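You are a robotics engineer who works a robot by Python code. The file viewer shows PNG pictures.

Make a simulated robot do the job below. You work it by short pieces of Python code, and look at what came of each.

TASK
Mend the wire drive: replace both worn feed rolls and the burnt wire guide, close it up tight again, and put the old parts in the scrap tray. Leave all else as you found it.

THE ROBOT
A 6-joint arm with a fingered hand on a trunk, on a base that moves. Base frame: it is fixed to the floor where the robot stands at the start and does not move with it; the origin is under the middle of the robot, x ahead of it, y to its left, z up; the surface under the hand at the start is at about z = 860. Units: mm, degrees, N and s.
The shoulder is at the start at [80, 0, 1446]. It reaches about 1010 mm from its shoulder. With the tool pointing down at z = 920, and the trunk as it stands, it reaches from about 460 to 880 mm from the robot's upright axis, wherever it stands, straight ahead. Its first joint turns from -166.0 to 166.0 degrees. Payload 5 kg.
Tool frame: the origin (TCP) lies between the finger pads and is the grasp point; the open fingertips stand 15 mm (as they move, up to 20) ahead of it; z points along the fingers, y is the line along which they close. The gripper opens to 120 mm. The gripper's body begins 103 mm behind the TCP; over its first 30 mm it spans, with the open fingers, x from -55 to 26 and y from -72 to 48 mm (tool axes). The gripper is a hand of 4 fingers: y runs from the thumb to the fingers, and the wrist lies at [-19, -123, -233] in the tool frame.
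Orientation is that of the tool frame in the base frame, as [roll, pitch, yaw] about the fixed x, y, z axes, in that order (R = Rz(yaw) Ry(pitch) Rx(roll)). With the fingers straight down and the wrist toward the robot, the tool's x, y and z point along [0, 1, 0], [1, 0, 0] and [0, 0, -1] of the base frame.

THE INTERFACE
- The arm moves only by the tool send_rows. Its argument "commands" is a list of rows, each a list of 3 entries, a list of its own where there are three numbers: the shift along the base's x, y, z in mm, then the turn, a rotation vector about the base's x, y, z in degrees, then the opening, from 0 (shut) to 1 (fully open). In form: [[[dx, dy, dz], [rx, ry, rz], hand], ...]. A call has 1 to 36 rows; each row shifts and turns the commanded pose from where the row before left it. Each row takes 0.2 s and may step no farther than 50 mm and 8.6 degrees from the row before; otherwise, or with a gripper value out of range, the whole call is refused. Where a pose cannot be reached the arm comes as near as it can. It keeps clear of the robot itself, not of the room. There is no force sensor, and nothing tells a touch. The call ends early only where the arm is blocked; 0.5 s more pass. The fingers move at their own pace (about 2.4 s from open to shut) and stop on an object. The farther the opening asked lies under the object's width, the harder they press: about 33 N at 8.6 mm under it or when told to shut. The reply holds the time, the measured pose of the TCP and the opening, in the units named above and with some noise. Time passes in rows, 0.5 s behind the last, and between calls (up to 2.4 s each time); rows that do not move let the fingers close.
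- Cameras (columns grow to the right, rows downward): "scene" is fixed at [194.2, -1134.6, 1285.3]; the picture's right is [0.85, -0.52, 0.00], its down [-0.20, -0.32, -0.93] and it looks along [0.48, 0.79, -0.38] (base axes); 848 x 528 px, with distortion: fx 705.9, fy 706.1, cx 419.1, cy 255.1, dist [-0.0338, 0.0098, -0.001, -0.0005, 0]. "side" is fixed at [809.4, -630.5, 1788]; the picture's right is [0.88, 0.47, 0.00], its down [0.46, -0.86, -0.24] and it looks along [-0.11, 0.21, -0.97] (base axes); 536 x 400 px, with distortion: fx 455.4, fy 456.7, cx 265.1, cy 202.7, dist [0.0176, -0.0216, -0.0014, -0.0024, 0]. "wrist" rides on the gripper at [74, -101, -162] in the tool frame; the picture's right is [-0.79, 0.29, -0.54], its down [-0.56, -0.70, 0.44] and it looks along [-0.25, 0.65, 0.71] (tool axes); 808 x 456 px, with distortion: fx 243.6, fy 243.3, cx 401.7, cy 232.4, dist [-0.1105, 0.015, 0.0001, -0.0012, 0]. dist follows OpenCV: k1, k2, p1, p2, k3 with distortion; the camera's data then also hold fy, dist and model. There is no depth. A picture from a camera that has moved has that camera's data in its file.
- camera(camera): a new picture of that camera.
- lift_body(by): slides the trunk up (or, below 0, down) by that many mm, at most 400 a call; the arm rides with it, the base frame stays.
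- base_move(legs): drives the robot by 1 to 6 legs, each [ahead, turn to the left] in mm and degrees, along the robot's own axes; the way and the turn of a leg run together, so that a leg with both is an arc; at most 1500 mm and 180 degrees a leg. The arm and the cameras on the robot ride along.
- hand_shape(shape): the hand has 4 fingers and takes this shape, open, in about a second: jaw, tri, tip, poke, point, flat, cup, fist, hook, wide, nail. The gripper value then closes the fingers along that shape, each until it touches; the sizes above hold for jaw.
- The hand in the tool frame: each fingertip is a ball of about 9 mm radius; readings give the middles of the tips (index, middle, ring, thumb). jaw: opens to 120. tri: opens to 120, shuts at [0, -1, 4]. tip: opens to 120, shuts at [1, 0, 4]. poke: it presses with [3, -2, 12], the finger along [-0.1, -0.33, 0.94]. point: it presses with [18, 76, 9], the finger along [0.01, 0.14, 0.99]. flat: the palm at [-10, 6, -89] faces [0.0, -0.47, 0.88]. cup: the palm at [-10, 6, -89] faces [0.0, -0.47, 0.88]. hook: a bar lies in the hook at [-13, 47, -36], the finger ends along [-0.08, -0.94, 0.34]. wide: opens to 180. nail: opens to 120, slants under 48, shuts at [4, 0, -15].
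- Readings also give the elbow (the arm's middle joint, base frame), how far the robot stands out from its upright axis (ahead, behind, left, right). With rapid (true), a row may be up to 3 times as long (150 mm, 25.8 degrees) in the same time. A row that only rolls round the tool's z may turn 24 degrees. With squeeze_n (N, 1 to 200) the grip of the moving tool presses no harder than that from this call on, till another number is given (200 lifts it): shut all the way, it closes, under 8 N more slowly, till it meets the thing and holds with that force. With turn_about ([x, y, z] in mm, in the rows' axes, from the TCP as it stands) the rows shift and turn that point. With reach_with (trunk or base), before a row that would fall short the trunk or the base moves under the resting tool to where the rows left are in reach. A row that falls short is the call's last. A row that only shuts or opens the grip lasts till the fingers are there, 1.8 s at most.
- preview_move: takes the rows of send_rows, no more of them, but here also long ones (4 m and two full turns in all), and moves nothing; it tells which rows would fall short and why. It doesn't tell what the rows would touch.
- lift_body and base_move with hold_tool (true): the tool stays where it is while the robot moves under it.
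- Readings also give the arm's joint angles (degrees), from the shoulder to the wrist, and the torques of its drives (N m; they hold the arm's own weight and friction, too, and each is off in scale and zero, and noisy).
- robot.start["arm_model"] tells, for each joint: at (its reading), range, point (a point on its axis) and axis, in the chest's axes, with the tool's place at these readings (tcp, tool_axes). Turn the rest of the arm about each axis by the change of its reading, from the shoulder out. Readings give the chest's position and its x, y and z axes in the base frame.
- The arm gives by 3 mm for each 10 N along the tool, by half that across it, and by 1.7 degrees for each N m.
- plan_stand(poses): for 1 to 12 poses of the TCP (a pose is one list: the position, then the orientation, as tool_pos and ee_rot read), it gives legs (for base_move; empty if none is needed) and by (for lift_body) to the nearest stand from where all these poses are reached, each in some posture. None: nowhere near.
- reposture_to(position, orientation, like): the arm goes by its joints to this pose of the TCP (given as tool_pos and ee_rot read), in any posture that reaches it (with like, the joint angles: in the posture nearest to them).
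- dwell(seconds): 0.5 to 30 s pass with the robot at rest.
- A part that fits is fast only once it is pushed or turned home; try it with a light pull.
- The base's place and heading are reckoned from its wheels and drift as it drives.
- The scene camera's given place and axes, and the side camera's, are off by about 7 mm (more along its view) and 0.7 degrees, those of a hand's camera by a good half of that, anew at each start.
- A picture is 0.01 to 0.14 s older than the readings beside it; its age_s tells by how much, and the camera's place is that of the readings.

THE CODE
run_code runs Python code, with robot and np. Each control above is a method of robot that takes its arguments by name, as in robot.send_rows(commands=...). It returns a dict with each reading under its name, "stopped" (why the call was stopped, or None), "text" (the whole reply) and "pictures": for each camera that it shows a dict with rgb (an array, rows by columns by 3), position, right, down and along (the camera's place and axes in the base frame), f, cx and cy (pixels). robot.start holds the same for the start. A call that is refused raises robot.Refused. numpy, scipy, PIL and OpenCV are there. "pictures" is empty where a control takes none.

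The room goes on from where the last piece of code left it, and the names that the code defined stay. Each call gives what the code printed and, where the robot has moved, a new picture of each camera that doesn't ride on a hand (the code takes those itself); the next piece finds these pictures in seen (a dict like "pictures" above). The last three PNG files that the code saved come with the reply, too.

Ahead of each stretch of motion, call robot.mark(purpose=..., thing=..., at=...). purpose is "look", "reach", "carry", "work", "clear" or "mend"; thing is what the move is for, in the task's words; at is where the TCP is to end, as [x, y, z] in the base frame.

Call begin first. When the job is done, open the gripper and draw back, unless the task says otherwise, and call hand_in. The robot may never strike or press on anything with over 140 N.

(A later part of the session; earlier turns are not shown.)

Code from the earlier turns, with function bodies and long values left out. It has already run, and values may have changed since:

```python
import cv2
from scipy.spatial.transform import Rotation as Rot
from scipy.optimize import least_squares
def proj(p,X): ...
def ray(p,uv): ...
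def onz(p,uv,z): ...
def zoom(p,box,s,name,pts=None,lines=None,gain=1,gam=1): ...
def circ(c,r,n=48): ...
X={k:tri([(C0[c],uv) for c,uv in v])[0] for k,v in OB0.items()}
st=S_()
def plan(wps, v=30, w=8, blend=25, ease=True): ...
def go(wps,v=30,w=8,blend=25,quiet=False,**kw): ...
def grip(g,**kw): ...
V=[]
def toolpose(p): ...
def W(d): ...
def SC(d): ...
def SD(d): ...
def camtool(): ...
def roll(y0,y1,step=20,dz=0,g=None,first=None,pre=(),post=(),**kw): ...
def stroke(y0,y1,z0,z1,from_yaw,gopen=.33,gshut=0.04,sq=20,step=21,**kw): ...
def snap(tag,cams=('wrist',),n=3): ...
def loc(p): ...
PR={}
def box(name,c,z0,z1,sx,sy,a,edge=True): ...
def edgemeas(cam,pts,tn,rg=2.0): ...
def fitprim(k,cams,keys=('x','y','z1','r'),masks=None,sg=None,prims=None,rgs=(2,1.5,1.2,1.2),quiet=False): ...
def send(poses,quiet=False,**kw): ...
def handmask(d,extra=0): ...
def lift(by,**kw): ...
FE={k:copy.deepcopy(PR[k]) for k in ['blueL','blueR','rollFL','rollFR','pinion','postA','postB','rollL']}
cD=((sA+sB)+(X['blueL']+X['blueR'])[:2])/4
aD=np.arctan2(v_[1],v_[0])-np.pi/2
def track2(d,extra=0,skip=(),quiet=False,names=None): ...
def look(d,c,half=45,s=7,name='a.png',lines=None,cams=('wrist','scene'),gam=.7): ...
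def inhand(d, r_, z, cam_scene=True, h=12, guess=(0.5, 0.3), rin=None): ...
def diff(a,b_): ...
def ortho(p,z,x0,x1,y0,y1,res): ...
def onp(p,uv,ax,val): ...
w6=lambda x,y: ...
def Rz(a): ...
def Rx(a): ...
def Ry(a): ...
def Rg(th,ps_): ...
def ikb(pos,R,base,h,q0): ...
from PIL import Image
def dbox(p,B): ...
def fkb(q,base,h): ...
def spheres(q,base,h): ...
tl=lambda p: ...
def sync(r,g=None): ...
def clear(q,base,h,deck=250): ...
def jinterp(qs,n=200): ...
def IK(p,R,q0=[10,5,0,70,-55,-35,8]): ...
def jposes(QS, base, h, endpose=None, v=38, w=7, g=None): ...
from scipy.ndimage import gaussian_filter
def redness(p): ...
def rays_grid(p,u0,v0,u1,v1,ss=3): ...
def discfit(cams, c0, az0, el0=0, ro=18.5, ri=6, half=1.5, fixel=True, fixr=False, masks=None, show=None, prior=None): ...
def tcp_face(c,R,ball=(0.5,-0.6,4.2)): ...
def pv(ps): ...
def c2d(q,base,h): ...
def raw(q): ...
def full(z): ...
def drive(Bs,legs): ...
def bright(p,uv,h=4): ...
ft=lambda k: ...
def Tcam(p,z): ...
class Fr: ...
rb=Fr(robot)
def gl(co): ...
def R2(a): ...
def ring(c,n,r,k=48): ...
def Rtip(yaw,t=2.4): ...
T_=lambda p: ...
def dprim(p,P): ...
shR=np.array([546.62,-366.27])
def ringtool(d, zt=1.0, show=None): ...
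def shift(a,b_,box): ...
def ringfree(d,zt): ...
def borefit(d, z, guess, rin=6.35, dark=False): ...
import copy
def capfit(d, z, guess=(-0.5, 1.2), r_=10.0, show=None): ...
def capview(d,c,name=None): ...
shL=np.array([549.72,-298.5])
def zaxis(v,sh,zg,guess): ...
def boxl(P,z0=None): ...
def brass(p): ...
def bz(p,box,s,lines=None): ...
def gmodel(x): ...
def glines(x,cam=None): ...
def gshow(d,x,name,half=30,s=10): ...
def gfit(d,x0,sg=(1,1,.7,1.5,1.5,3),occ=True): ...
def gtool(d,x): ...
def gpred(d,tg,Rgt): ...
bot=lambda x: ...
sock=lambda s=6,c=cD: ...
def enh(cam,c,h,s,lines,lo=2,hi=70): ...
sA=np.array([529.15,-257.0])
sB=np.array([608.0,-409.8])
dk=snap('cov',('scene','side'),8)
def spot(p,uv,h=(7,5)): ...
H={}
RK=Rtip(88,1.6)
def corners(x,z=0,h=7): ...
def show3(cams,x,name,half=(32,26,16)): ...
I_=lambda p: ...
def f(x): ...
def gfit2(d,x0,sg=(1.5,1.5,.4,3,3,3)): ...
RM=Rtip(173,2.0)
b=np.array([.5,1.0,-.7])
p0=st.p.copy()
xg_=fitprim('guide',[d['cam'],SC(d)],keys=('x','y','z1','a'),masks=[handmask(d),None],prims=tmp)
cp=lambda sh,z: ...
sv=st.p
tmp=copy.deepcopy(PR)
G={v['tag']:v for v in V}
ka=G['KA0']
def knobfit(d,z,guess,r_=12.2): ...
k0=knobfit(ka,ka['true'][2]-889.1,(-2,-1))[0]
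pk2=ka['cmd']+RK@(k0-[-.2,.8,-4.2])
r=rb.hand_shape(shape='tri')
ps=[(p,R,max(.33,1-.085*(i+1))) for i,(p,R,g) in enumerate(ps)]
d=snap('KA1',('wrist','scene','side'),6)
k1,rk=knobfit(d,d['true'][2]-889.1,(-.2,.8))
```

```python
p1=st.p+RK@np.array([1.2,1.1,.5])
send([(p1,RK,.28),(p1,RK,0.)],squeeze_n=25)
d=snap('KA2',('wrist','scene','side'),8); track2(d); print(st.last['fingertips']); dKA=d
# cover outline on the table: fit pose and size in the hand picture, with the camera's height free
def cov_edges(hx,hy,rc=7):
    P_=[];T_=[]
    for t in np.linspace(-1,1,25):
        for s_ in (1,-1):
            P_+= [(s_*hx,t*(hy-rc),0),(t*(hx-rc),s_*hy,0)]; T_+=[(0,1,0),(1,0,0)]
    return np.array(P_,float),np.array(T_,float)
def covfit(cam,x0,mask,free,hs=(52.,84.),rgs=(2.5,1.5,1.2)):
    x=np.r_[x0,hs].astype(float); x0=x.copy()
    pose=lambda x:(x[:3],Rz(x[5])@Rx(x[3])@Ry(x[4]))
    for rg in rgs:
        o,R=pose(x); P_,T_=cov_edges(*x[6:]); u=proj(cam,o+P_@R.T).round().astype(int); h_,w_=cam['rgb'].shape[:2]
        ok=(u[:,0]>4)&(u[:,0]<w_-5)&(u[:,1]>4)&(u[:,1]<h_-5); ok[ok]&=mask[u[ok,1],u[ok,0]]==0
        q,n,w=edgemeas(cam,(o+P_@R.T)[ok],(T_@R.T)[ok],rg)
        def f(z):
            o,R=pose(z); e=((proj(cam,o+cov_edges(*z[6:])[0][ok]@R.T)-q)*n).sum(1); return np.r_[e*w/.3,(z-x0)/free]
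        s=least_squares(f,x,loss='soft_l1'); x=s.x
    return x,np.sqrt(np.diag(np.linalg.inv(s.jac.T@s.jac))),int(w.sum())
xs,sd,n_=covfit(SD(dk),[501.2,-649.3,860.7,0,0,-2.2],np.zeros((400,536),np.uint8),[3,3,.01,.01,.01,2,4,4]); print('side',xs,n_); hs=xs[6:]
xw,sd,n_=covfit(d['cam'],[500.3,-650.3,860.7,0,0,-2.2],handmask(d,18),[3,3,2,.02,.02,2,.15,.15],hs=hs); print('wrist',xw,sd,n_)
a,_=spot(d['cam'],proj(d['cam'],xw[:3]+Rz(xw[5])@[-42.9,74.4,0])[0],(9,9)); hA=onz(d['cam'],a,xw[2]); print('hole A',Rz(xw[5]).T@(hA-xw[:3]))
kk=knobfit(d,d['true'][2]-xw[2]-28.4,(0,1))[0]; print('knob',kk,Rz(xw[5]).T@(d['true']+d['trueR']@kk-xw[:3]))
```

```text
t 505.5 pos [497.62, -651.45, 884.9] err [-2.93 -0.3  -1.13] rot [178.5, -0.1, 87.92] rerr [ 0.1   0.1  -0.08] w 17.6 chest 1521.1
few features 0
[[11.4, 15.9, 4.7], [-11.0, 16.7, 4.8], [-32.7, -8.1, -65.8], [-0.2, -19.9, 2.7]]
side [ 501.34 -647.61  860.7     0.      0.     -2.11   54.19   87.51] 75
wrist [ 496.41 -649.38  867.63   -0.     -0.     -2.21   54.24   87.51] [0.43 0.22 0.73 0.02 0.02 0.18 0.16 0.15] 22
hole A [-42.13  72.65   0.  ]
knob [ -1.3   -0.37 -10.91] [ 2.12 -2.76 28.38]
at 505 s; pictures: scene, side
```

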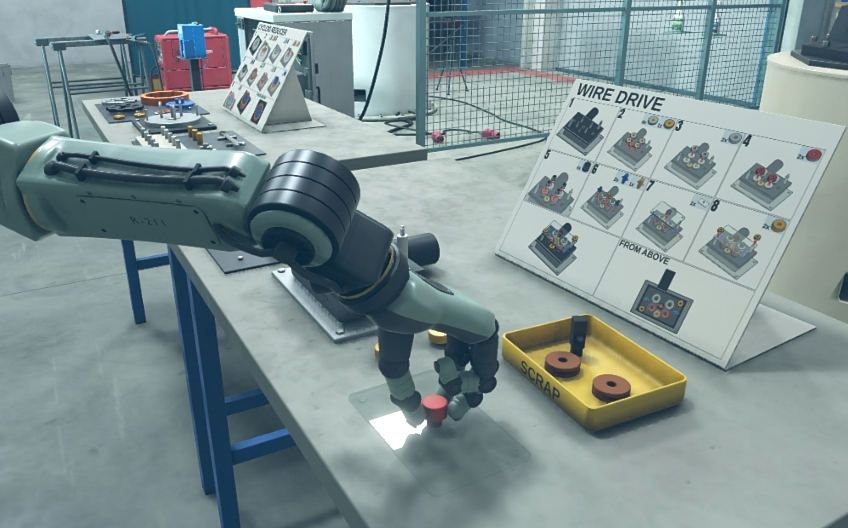

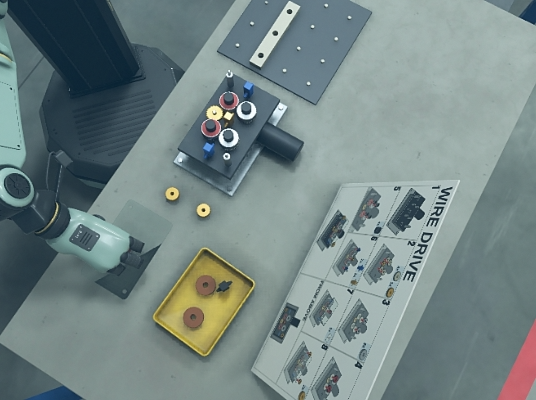

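```python
G={v['tag']:v for v in V}; k1_=G['KA1']
xw,sd,n_=covfit(k1_['cam'],[500.3,-650.3,860.7,0,0,-2.2],handmask(k1_,18),[3,3,2,.02,.02,2,.15,.15],hs=hs); print('wrist',xw,sd,n_)
a,_=spot(k1_['cam'],(290,275),(9,9)); hA=onz(k1_['cam'],a,xw[2]); print('hole A',Rz(xw[5]).T@(hA-xw[:3]))
zk=k1_['true'][2]-xw[2]-28.4; kk=knobfit(k1_,zk,(1,2))[0]; print('knob',kk,Rz(xw[5]).T@(k1_['true']+k1_['trueR']@kk-xw[:3]))
print('cover in tool',k1_['trueR'].T@(xw[:3]-k1_['true']),'knob now',knobfit(d,zk-.5,(0,1)))
def hp(cam,box,s,lines=None,g=6,sig=6):
    a=cam['rgb'].astype(float); a=gaussian_filter(a,(.6,.6,0))-gaussian_filter(a,(sig,sig,0)); return np.array(zoom(np.clip(128+a*g,0,255).astype(np.uint8),box,s,None,lines=None if lines is None else [proj(cam,l) for l in lines]))
Image.fromarray(hp(d['cam'],(250,170,480,390),4.5)).save('n90.png')
Image.fromarray(hp(SC(d),(340,360,540,505),5)).save('n91.png')
```

```text
wrist [ 498.46 -650.03  864.14   -0.      0.     -1.99   53.46   87.69] [0.39 0.25 0.62 0.02 0.02 0.06 0.2  0.29] 68
hole A [-41.95  73.55   0.  ]
knob [ 2.82 -0.36 -7.02] [ 0.19  0.28 28.4 ]
cover in tool [ 2.45 -1.29 21.36] knob now (array([ 1.62, -1.9 , -7.52]), np.float64(12.356954043479151))
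at 505 s; pictures: n90.png, n91.png
```

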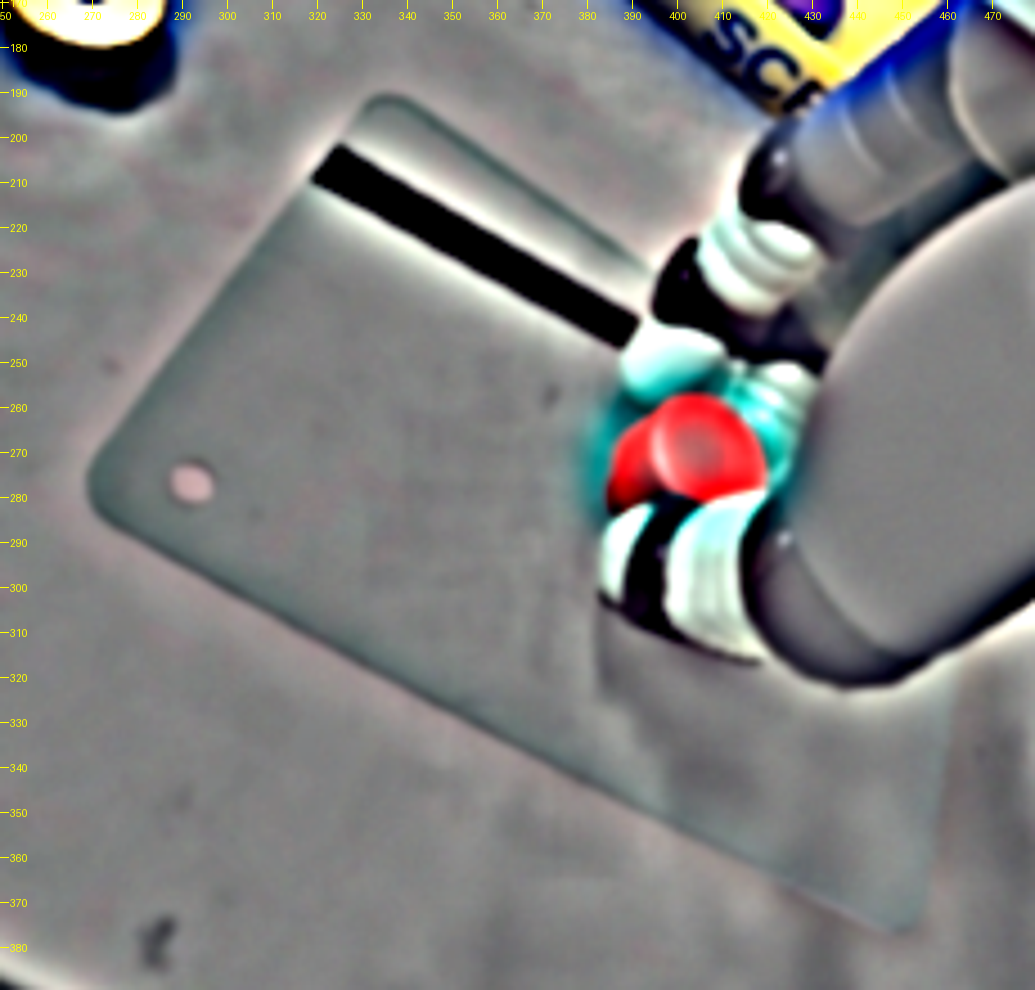

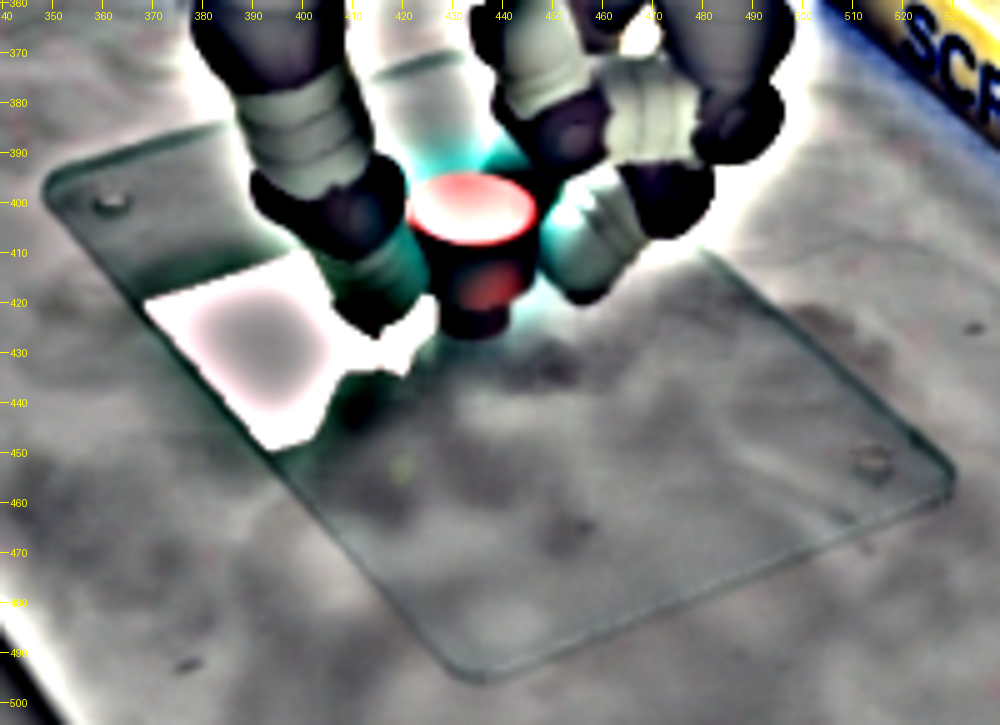

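```python
def holeA_px(d,uv0):
    a=d['wrist']['rgb'].astype(float); a=a[:,:,0]/(a[:,:,1]+1); u,v=int(round(uv0[0])),int(round(uv0[1])); h=9
    s=gaussian_filter(a,.7)[v-h:v+h+1,u-h:u+h+1]; lo=np.median(np.r_[s[0],s[-1],s[:,0],s[:,-1]]); w=np.clip((s-lo)/(s.max()-lo)-.3,0,.5); g=np.mgrid[-h:h+1,-h:h+1]
    return np.array([u+(w*g[1]).sum()/w.sum(),v+(w*g[0]).sum()/w.sum()])
def cov_in_tool(d):
    ct=camtool(); k=knobfit(d,-4.2,(0,.3))[0]; Rl=Rtip(90,1.6).T   # world-level directions in the tool frame
    n=Rl@[0,0,1.]; o=k-n*26.4; uv=holeA_px(d,(292,277)); dd=ray(ct,uv); hA=ct['position']+dd*((o-ct['position'])@n)/(dd@n)
    v=Rl.T@(hA-o); return o,hA,uv,np.linalg.norm(v),np.degrees(np.arctan2(v[1],v[0]))
print(cov_in_tool(d),'want',np.hypot(42.9,74.4),np.degrees(np.arctan2(*(sA-sB)[::-1])))
rb.mark('carry','cover',np.r_[cD,991])
go([(st.p+[0,0,30],None,None)],v=12,quiet=True)
d=snap('KA3',('wrist','scene'),8); track2(d); o_,hA_,uv,L_,an=cov_in_tool(d); print(o_,hA_,uv,L_,an); dKA=d
Image.fromarray(hp(d['cam'],(250,170,480,390),4.5)).save('n92.png')
```

```text
(array([ 0.14, -0.22, 22.19]), array([ 74.34, -43.51,  20.98]), array([292.24, 277.04]), np.float64(85.92043661364005), np.float64(120.27359414834851)) want 85.88230318290259 117.29527388165616
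few features 1
[-0.48  1.38 22.19] [ 73.75 -43.25  20.94] [293.14 277.15] 86.62155713069674 121.0258643666928
at 507 s; pictures: scene, side, n92.png
```

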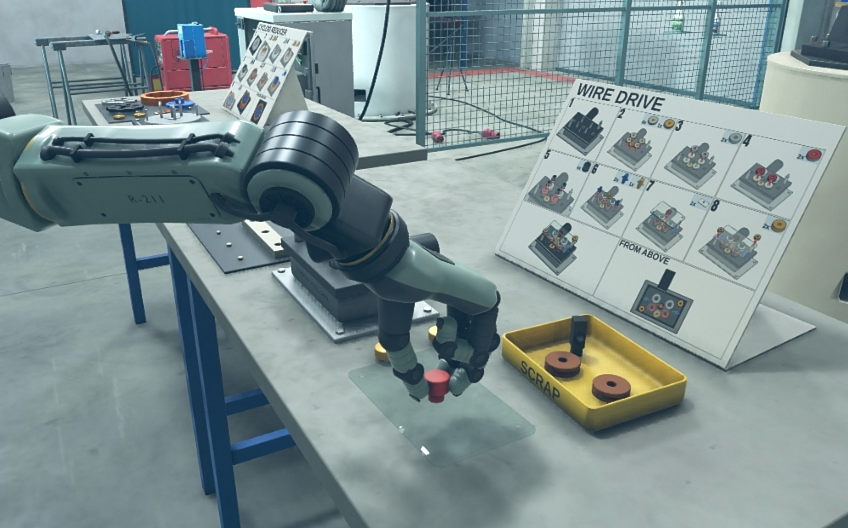

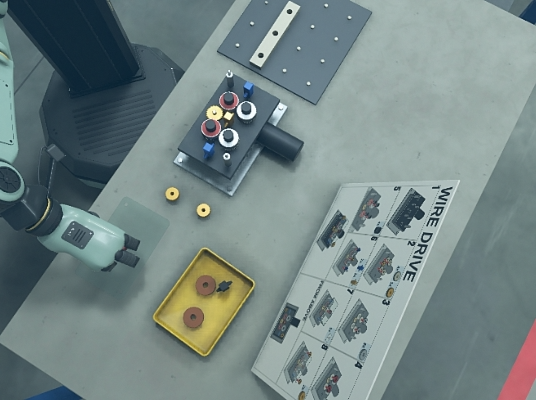

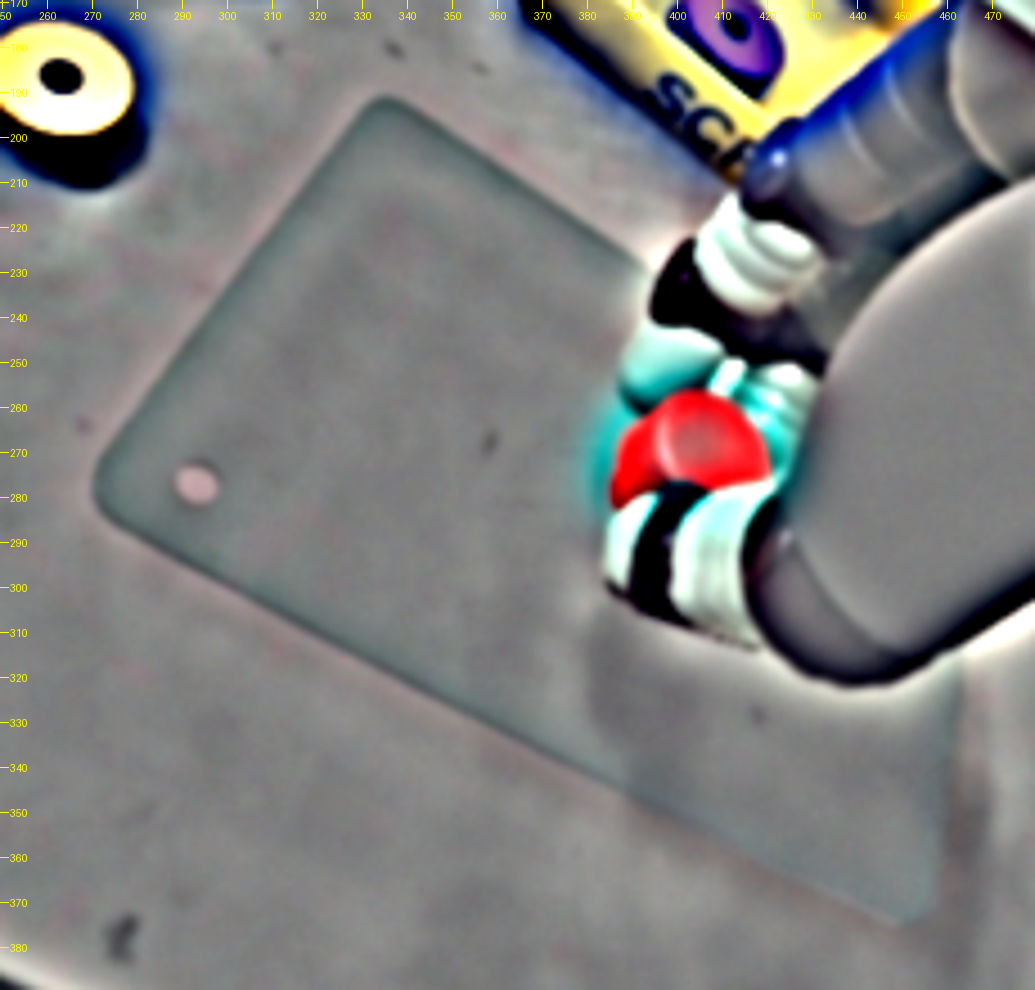

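```python
mz=np.zeros((528,848),np.uint8); cv2.fillPoly(mz,[np.array([(372,432),(390,405),(415,398),(432,425),(425,445),(393,456)],np.int32)],1,1)
xs2,sd,n_=covfit(SC(dk),[501.2,-649.8,860.7,0,0,-2.2],mz,[3,3,.01,.01,.01,2,4,4],hs=(53.5,86)); print('scene',xs2,n_)
def outline(x,z,hx,hy,rc=6):
    R=Rz(x[5])@Rx(x[3])@Ry(x[4]); P_=[]
    for k,(sx,sy) in enumerate(((1,1),(-1,1),(-1,-1),(1,-1))):
        for a in np.radians(np.linspace(0,90,5)+90*k): P_.append((sx*(hx-rc)+rc*np.cos(a),sy*(hy-rc)+rc*np.sin(a),z))
    P_.append(P_[0]); return x[:3]+np.array(P_)@R.T
zoom(SC(dk),(340,360,540,505),6,'n93.png',gam=.8,lines=[proj(SC(dk),outline(xs2,z,*xs2[6:])) for z in (0,4)])
```

```text
scene [ 501.03 -649.34  860.7    -0.     -0.     -2.12   54.32   88.06] 78
at 507 s; pictures: n93.png
```

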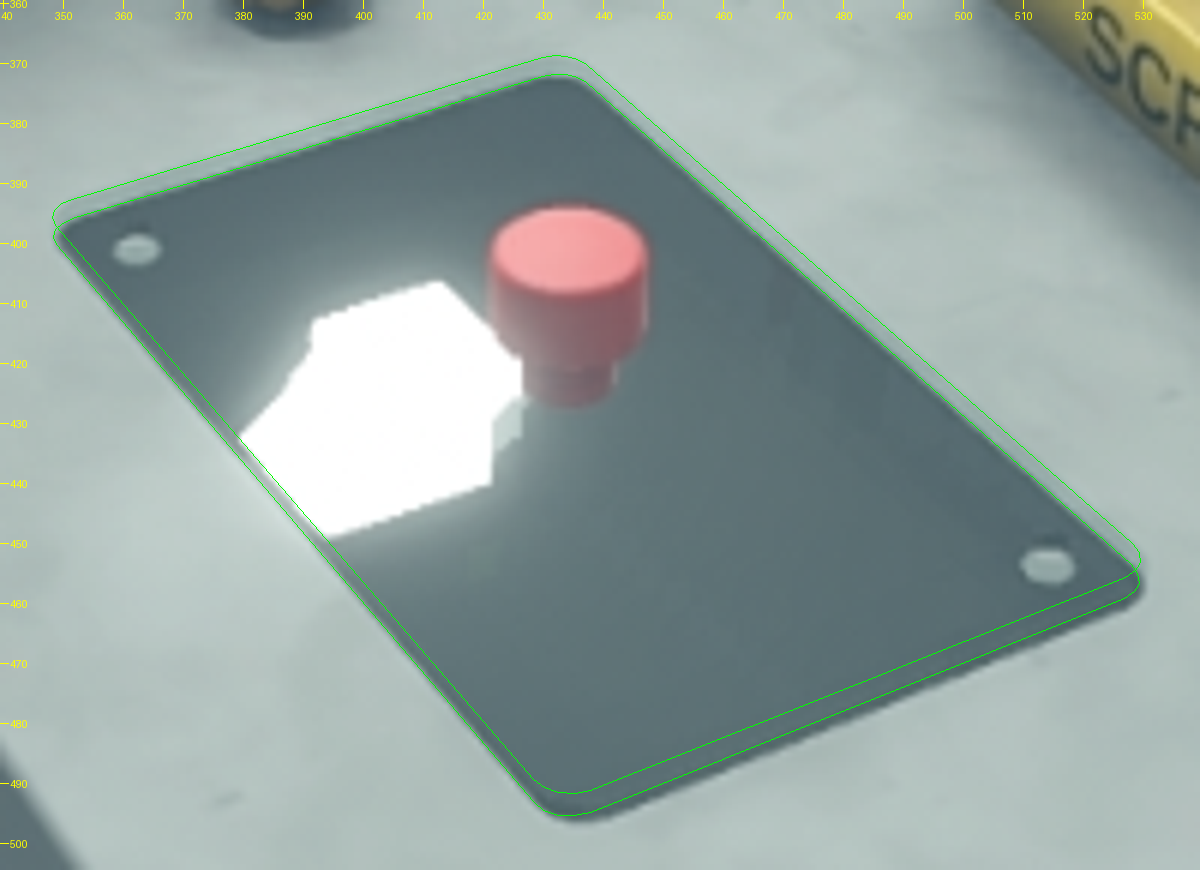

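```python
def amp(cam,g=5,sig=8):
    a=cam['rgb'].astype(float); a=gaussian_filter(a,(.5,.5,0)); l=np.log(a+5); l=l-gaussian_filter(l,(sig,sig,0)); return dict(cam,rgb=np.clip(128+l*130*g,0,255).astype(np.uint8))
HX,HY=54.1,88.0
def sil(o,R,cam):
    P_,T_=cov_edges(HX,HY,8); N_=np.where(np.abs(T_[:,1:2])>.5,np.sign(P_[:,:1])*np.array([[1,0,0]]),np.sign(P_[:,1:2])*np.array([[0,1,0]]))
    c=R.T@(cam['position']-o); P_=P_.copy(); P_[:,2]=np.where(((c-P_)*N_).sum(1)>0,0,4); return P_,T_
def covpose(d,x0,views,hole=True,tsd=1.5,show=None,wmask=None):
    # x: cover (underside centre, tilt x, tilt y, yaw) in the room, and a shift of the hand camera
    x=np.r_[x0,0,0,0].astype(float); x0=x.copy(); pose=lambda x:(x[:3],Rz(x[5])@Rx(x[3])@Ry(x[4]))
    camw=lambda x:dict(d['cam'],position=d['cam']['position']+x[6:])
    k=knobfit(d,-4.2,(0,1))[0]; kuv=proj(camtool(),k)[0]; huv=holeA_px(d,(293,277)) if hole is True else hole
    A=[amp(d['cam'])]+[amp(c) for c,m_ in views]; Ms=[handmask(d,22) if wmask is None else wmask]+[m_ for c,m_ in views]
    for rg in (3,2,1.3,1.1):
        o,R=pose(x); M=[]
        for i,(cam,m_) in enumerate(zip(A,Ms)):
            if i==0: cam=dict(cam,position=camw(x)['position'])
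            P_,T_=sil(o,R,cam); u=proj(cam,o+P_@R.T).round().astype(int); ok=m_[u[:,1],u[:,0]]==0
            M.append((i,P_[ok])+edgemeas(cam,(o+P_@R.T)[ok],(T_@R.T)[ok],rg))
        def f(z):
            o,R=pose(z); r=[(z-x0)/[3,3,3,4,4,3,tsd,tsd,tsd],(proj(camw(z),o+R@[0,0,28.4])[0]-kuv)/.25]
            if huv is not None: r.append((proj(camw(z),o+R@[-42.9,74.4,2])[0]-huv)/.25)
            for i,P_,q,n,w in M: r.append(((proj(camw(z) if i==0 else A[i],o+P_@R.T)-q)*n).sum(1)*w/.5)
            return np.concatenate(r)
        s=least_squares(f,x,loss='soft_l1'); x=s.x
    if show:
        o,R=pose(x); ims=[]
        for i,cam in enumerate(A):
            if i==0: cam=dict(cam,position=camw(x)['position'])
            L=[proj(cam,outline(x,z,HX,HY)) for z in (0,4)]+[proj(cam,o+circ(np.array([s_*42.9,-s_*74.4,2]),4)@R.T) for s_ in (1,-1)]; lo=L[0].min(0).astype(int)-12; hi=L[0].max(0).astype(int)+12
            ims.append(np.array(zoom(cam,(lo[0],lo[1],hi[0],hi[1]),800/(hi[0]-lo[0]),None,lines=L)))
        H_=max(i.shape[0] for i in ims); Image.fromarray(np.hstack([np.pad(i,((0,H_-i.shape[0]),(0,0),(0,0))) for i in ims])).save(show)
    return x,np.sqrt(np.diag(np.linalg.inv(s.jac.T@s.jac)))
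mz=np.zeros((528,848),np.uint8); cv2.fillPoly(mz,[np.array([(372,330),(500,330),(500,385),(470,400),(400,400),(375,365)],np.int32)],1)
xc_,sd=covpose(d,np.r_[d['true']+[-.5,0,-24.2],0,2,-2],[(SC(d),mz)],show='n94.png'); print(xc_,sd)
```

```text
[ 499.28 -655.29  892.71   -0.27    1.32   -1.24    0.32   -4.76   -0.11] [0.52 0.78 0.64 0.11 0.13 0.09 0.49 0.78 0.65]
at 507 s; pictures: n94.png
```

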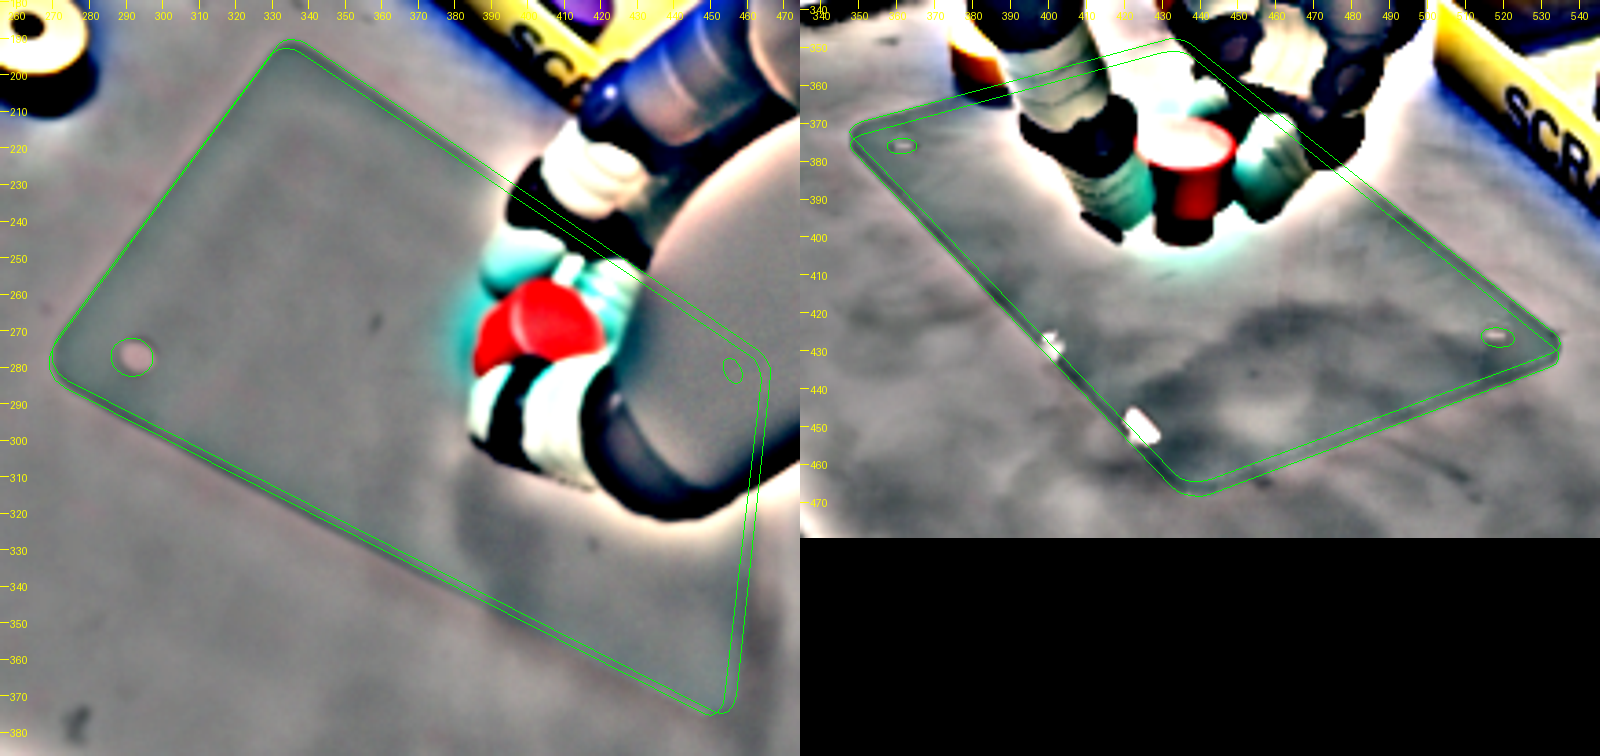

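```python
import inspect
d=snap('KB0',('wrist','scene','side'))
Image.fromarray(d['scene']['rgb']).save('o1.png');Image.fromarray(d['side']['rgb']).resize((1072,800),Image.BICUBIC).save('o2.png');Image.fromarray(d['wrist']['rgb']).save('o3.png')
print(FE.keys()); print(X)
```

```text
dict_keys(['blueL', 'blueR', 'rollFL', 'rollFR', 'pinion', 'postA', 'postB', 'pin', 'studA', 'studB', 'capFL', 'capFR', 's1', 's2', 's3', 'm1', 'm2', 'm3', 'm4', 'f1', 'f2', 'f3', 'f4', 'rollL', 'rollR'])
{'nutA': array([ 528.97, -256.98,  986.46]), 'nutB': array([ 607.8 , -410.07,  986.24]), 'knob': array([ 568.68, -333.25,  995.46]), 'pin': array([ 533.49, -331.76,  939.38]), 'new1': array([636.56,   1.13, 877.55]), 'new2': array([628.55, -82.87, 877.81]), 'h1': array([545.23, -13.13, 879.96]), 'h2': array([542.1 , -77.96, 880.18]), 'gnew': array([ 539.16, -142.68,  915.46]), 's1': array([ 477.63, -139.43,  869.9 ]), 's2': array([480.68, -74.7 , 869.81]), 's3': array([483.75, -10.29, 870.15]), 'm1': array([ 600.96, -145.18,  870.21]), 'm2': array([603.81, -80.54, 870.16]), 'm3': array([607.03, -16.17, 870.47]), 'm4': array([609.97,  48.44, 870.45]), 'f1': array([ 662.62, -148.02,  870.19]), 'f2': array([665.74, -83.35, 870.23]), 'f3': array([668.71, -18.88, 870.27]), 'f4': array([671.73,  45.92, 870.18]), 'matNR': array([ 443.01, -170.91,  863.38]), 'matFR': array([ 698.34, -184.92,  866.51]), 'matFL': array([711.22,  87.9 , 865.12]), 'plNL': array([ 510.82, -231.54,  923.59]), 'plNR': array([ 501.94, -430.2 ,  923.79]), 'plFR': array([ 626.3 , -435.24,  923.45]), 'plFL': array([ 635.1 , -237.06,  923.43]), 'bNL': array([ 511.79, -222.26,  870.92]), 'bNR': array([ 502.05, -437.29,  871.18]), 'bFR': array([ 624.76, -445.15,  873.05]), 'blueL': array([ 571.95, -257.64,  959.94]), 'blueR': array([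 565.04, -409.07,  959.91]), 'capL': array([ 549.41, -298.84,  962.13]), 'capR': array([ 546.58, -366.1 ,  961.43]), 'capFL': array([ 590.31, -300.59,  962.09]), 'capFR': array([ 587.23, -368.25,  962.1 ]), 'shTL': array([ 979.14, -318.56, 1125.01]), 'shBL': array([ 829.61, -322.29,  864.74]), 'studB': array([ 608.1 , -409.65,  978.88]), 'k1': array([ 469.23, -359.69,  860.49]), 'k2': array([ 468.83, -424.37,  860.77]), 'k3': array([ 508.97, -472.15,  860.62]), 'pB': array([ 600.6, -509.1,  876.4]), 'pA': array([ 525.5, -509.5,  878. ]), 'rollFL': array([ 590.6 , -300.51,  944.4 ]), 'rollFR': array([ 587.24, -368.31,  944.47]), 'pinion': array([ 533.35, -331.91,  932.91]), 'postA': array([ 529.07, -256.91,  966.22]), 'postB': array([ 607.65, -410.26,  965.93]), 'rollL': array([ 549.78, -298.68,  944.28]), 'shR': array([ 546.53, -366.33,  953.71]), 'shL': array([ 549.67, -298.24,  953.17]), 'studA': array([ 529.17, -257.05,  979.43])}
at 507 s; pictures: o1.png, o2.png, o3.png
```

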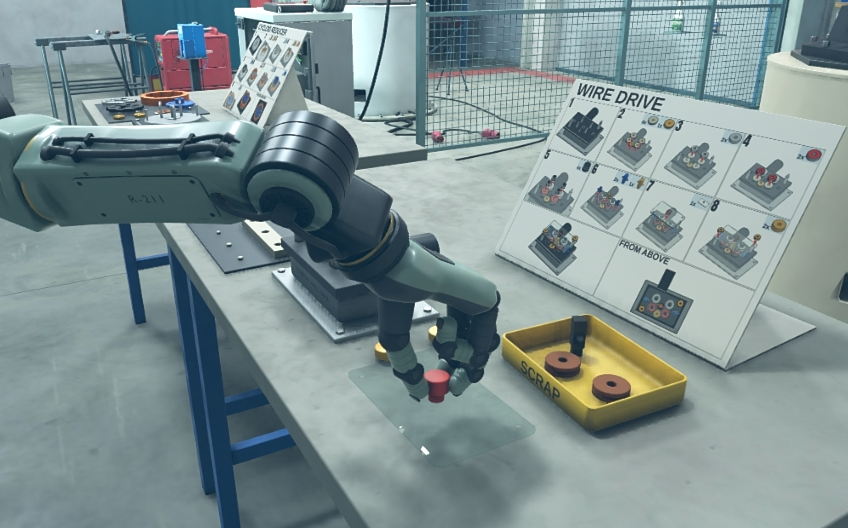

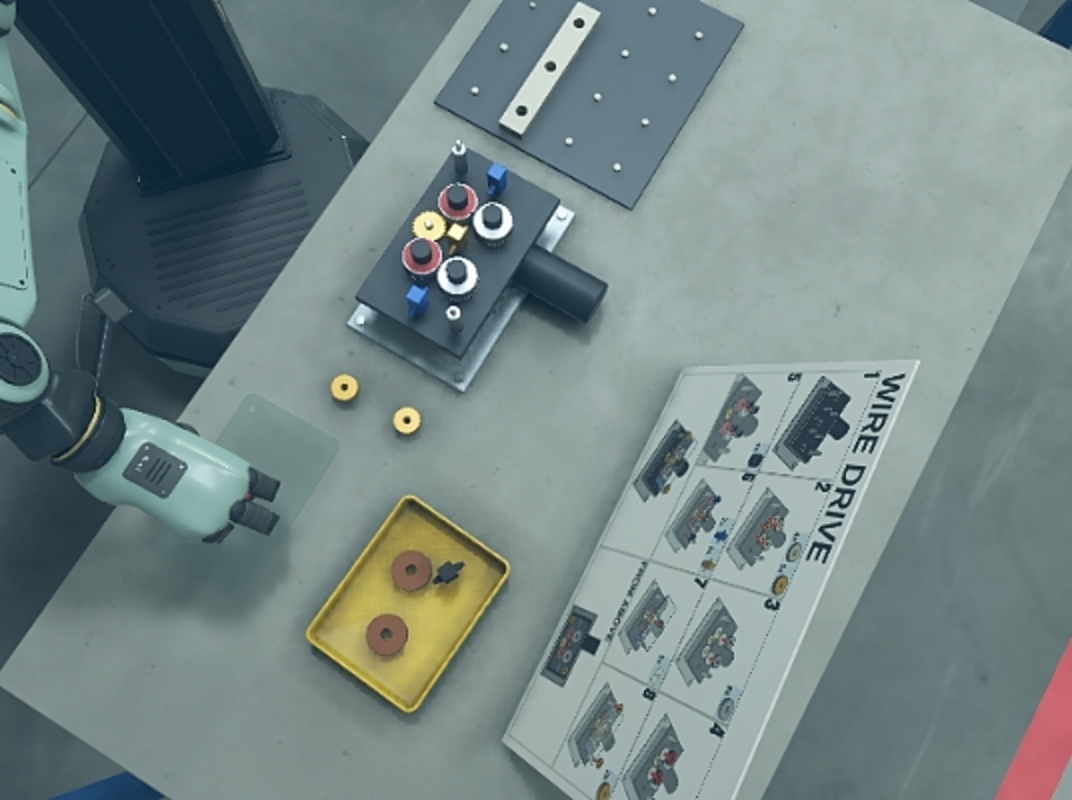

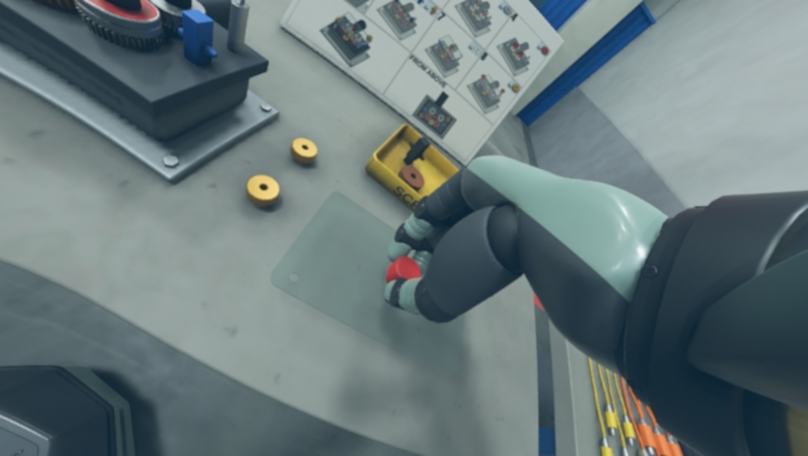

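```python
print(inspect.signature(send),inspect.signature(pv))
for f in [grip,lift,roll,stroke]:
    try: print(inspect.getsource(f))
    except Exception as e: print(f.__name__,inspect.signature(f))
print(st.p,st.g,st.last['tool_pos'],[k for k in st.last.keys()])
Rc=Rz(-1.2)@Ry(-1.3)@Rx(.3)@st.R
off=Rc@np.array([-.5,.5,23.5]); print(off)
tgt=np.r_[cD[:2],985.]-off-b; print(tgt)
psC=plan([(st.p+[0,0,25],None,None),([520,-560,1030],Rc,None),([tgt[0]-4,tgt[1]-20,1030],None,None),(tgt,None,None)],v=32,blend=30)
for p,R,g in psC: print(p.round(1))
pv(psC)
```

```text
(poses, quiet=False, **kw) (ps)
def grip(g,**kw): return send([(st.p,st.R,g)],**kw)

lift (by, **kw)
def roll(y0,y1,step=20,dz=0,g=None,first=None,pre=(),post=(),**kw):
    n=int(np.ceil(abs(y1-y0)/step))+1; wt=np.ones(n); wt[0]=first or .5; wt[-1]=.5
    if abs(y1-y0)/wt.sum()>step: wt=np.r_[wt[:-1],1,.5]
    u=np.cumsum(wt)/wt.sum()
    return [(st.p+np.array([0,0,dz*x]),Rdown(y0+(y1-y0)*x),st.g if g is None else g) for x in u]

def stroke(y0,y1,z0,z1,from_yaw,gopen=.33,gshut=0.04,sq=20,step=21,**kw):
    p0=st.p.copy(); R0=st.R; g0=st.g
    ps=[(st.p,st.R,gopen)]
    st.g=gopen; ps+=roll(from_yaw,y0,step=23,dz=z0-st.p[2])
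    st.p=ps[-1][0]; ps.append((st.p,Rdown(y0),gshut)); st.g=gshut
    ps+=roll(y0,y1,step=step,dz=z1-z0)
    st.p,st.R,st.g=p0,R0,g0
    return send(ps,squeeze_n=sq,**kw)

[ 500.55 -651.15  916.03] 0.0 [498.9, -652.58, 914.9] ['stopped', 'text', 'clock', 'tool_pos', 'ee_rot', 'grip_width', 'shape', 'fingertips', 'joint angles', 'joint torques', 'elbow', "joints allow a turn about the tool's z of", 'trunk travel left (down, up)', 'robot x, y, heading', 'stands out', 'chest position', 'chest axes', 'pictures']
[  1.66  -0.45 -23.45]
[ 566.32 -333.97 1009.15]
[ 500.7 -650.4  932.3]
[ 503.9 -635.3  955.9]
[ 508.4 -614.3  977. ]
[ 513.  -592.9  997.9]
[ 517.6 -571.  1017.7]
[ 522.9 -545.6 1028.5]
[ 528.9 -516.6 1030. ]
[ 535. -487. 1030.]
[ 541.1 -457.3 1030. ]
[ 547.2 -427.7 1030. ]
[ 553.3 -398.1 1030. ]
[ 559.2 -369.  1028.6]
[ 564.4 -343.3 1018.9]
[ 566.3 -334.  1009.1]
at 507 s; pictures: scene, side
```

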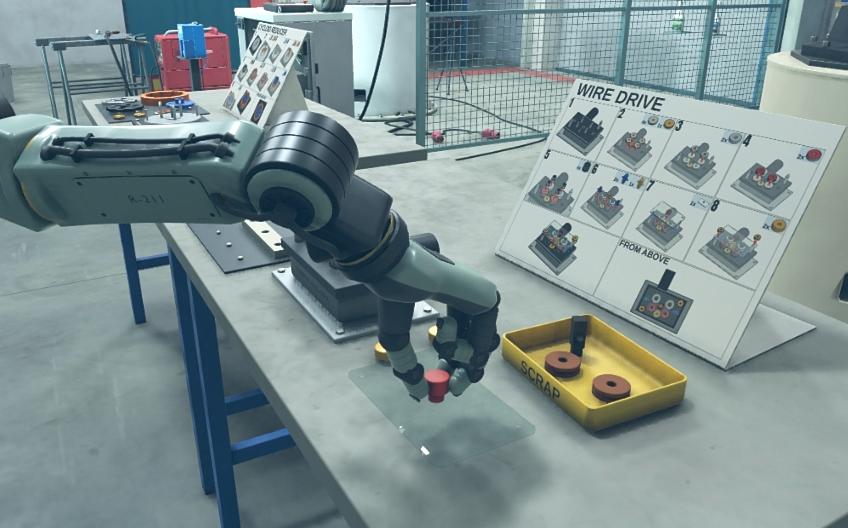

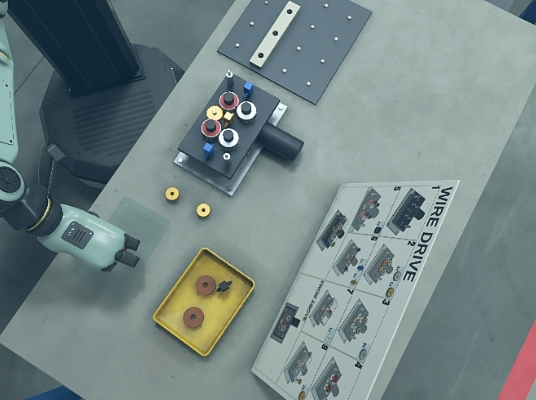

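```python
r=pv(psC); print(r if not isinstance(r,dict) else r['text'])
```

```text
every row is in reach
fingertips at the last pose, as now bent (base frame): [[587.0, -310.0, 1004.0], [587.0, -334.0, 1005.0], [559.0, -354.0, 1085.0], [553.0, -321.0, 1004.0]]
at 507 s; pictures: scene, side
```

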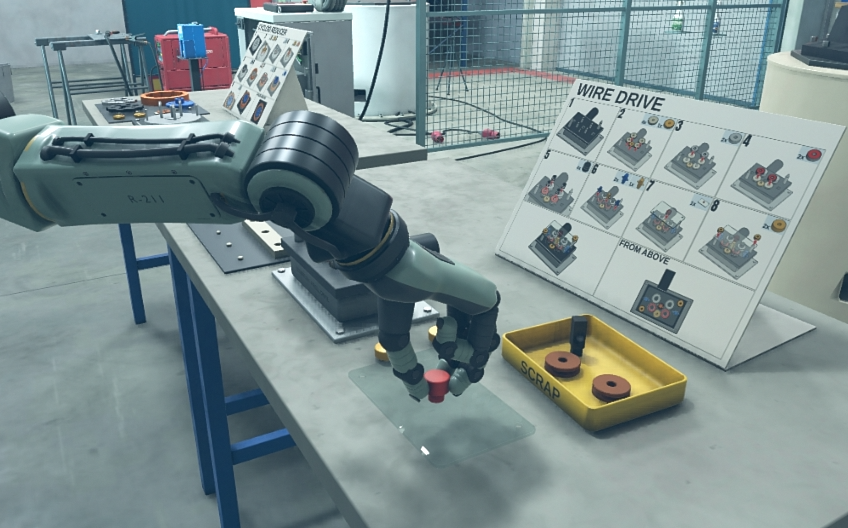

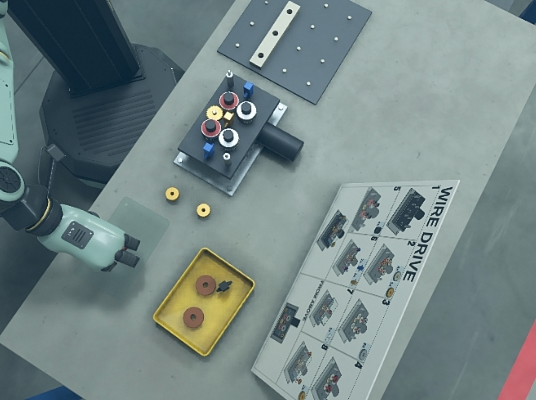

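```python
rb.mark(purpose='carry',thing='cover',at=[float(tgt[0]),float(tgt[1]),991.])
send(psC)
d=snap('KB1',('wrist','scene','side'))
track2(d,22)
Image.fromarray(d['wrist']['rgb']).save('o3.png')
zoom(amp(d['cam']),(240,150,470,340),4.5,'o4.png')
```

```text
t 509.9 pos [564.63, -334.66, 1006.2] err [-1.69 -0.69 -2.95] rot [177.2, -0.3, 86.62] rerr [-0.04  0.09 -0.19] w 15.6 chest 1521.1
KB1 true [ 566.69 -332.95 1007.13] true-cmd [ 0.38  1.02 -2.01] tilt [ 0.01  0.13 -0.07] n 15 rms 0.2 sd [0.16 0.11 0.29]
at 510 s; pictures: scene, side, o3.png, o4.png
```

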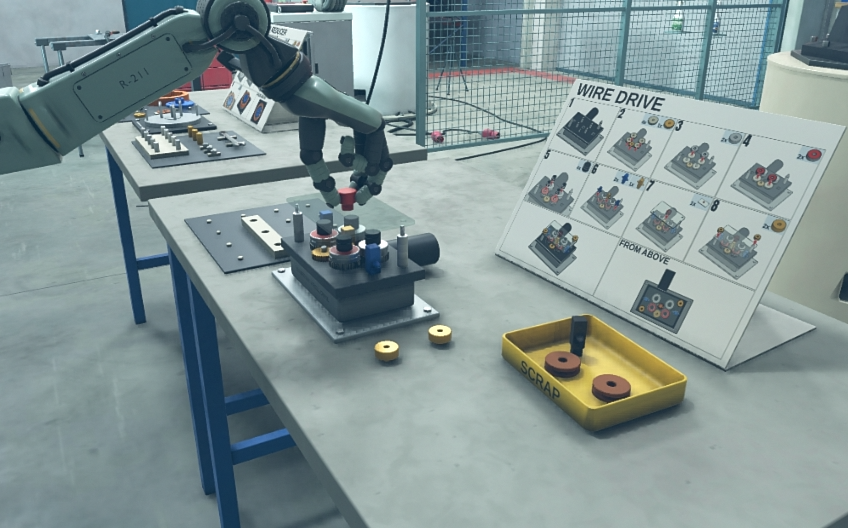

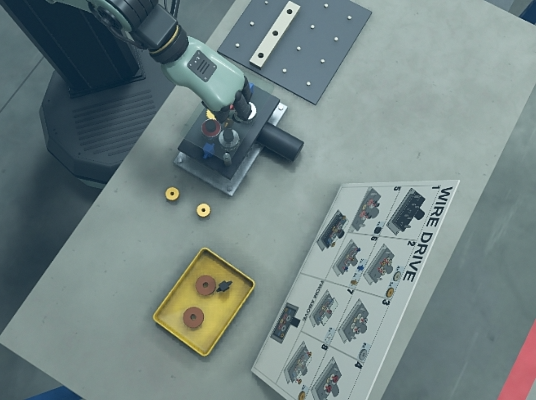

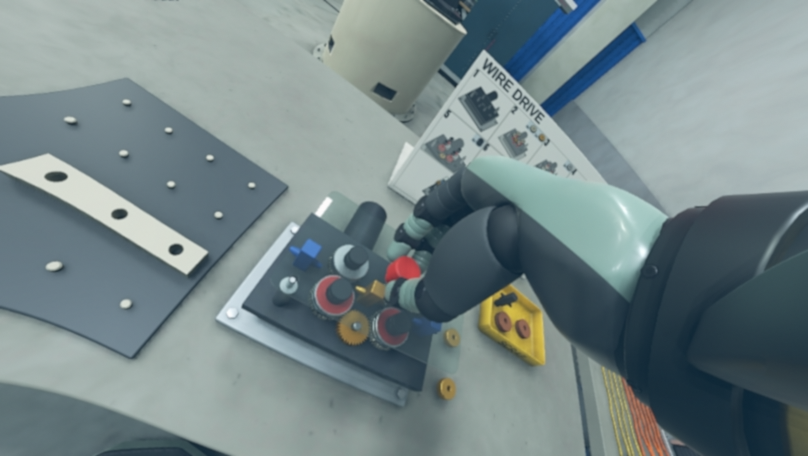

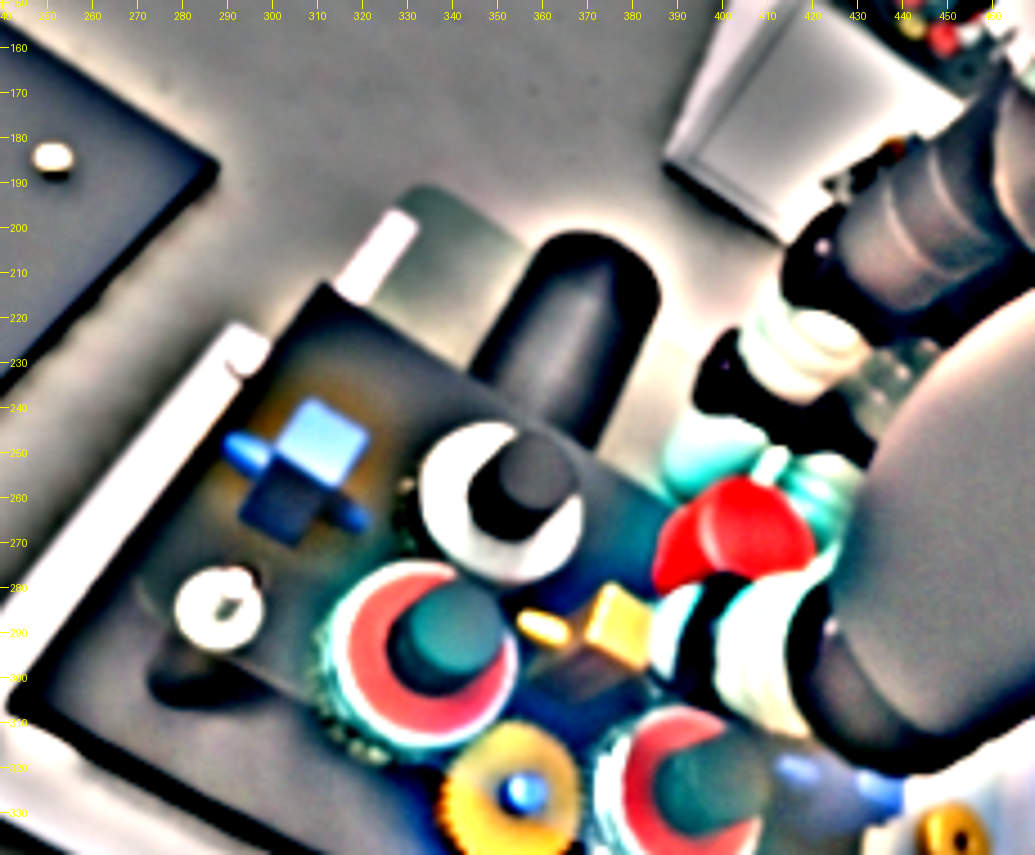

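```python
dKB=d
# cover pose in tool from KA3
tK,RK=toolpose(dKA['wrist']); 
print(dKA['cam']['position']-W(dKA)['position'], dKA.get('true'), tK)
camK=dict(dKA['cam'],position=dKA['cam']['position']+np.array([.32,-4.76,-.11]))
def camR(c): return np.array([c['right'],c['down'],c['along']]).T
oK=xc_[:3]; RcK=Rz(xc_[5])@Rx(xc_[3])@Ry(xc_[4])
o_c=camR(camK).T@(oK-camK['position']); R_c=camR(camK).T@RcK
def covpred(d):
    c=d['cam']; o=c['position']+camR(c)@o_c; R=camR(c)@R_c
    e=Rot.from_matrix(R).as_euler('ZXY',degrees=True)
    return np.r_[o,e[1],e[2],e[0]],o+R@[-42.9,74.4,0],o+R@[42.9,-74.4,0]
xp,hA_,hB_=covpred(d); print(xp,hA_,hB_,sA,sB)
print(knobfit(d,-4.2,(0,1)),knobfit(dKA,-4.2,(0,1)))
def covlines(x):
    R=Rz(x[5])@Rx(x[3])@Ry(x[4]); o=x[:3]
    return [outline(x,z,HX,HY) for z in (0,4)]+[o+circ(np.array([s_*42.9,-s_*74.4,2]),4)@R.T for s_ in (1,-1)]
L=covlines(xp)
a1=hp(SC(d),(275,180,430,260),6,lines=L,g=5); a2=hp(SC(d),(275,180,430,260),6,g=5)
Image.fromarray(np.vstack([a1,a2])).save('o5.png')
a1=hp(SD(d),(175,70,280,180),6,lines=L,g=4); a2=hp(SD(d),(175,70,280,180),6,g=4)
Image.fromarray(np.hstack([a1,a2])).save('o6.png')
a1=np.array(zoom(d['cam'],(262,255,322,315),10,None,lines=[proj(d['cam'],l) for l in L])); a2=np.array(zoom(d['cam'],(262,255,322,315),10,None))
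Image.fromarray(np.hstack([a1,a2])).save('o7.png')
```

```text
[1.19 0.07 0.82] [ 499.41 -651.36  914.71] [ 498.27 -651.37  913.9 ]
[ 566.78 -332.05  985.24   -0.05   -0.04   -2.46] [ 527.12 -255.87  985.14] [ 606.45 -408.22  985.33] [ 529.15 -257.  ] [ 608.  -409.8]
(array([-0.05,  1.86, -4.2 ]), np.float64(12.54723554224555)) (array([-0.34,  2.12, -4.2 ]), np.float64(12.321623703386498))
at 510 s; pictures: o5.png, o6.png, o7.png
```

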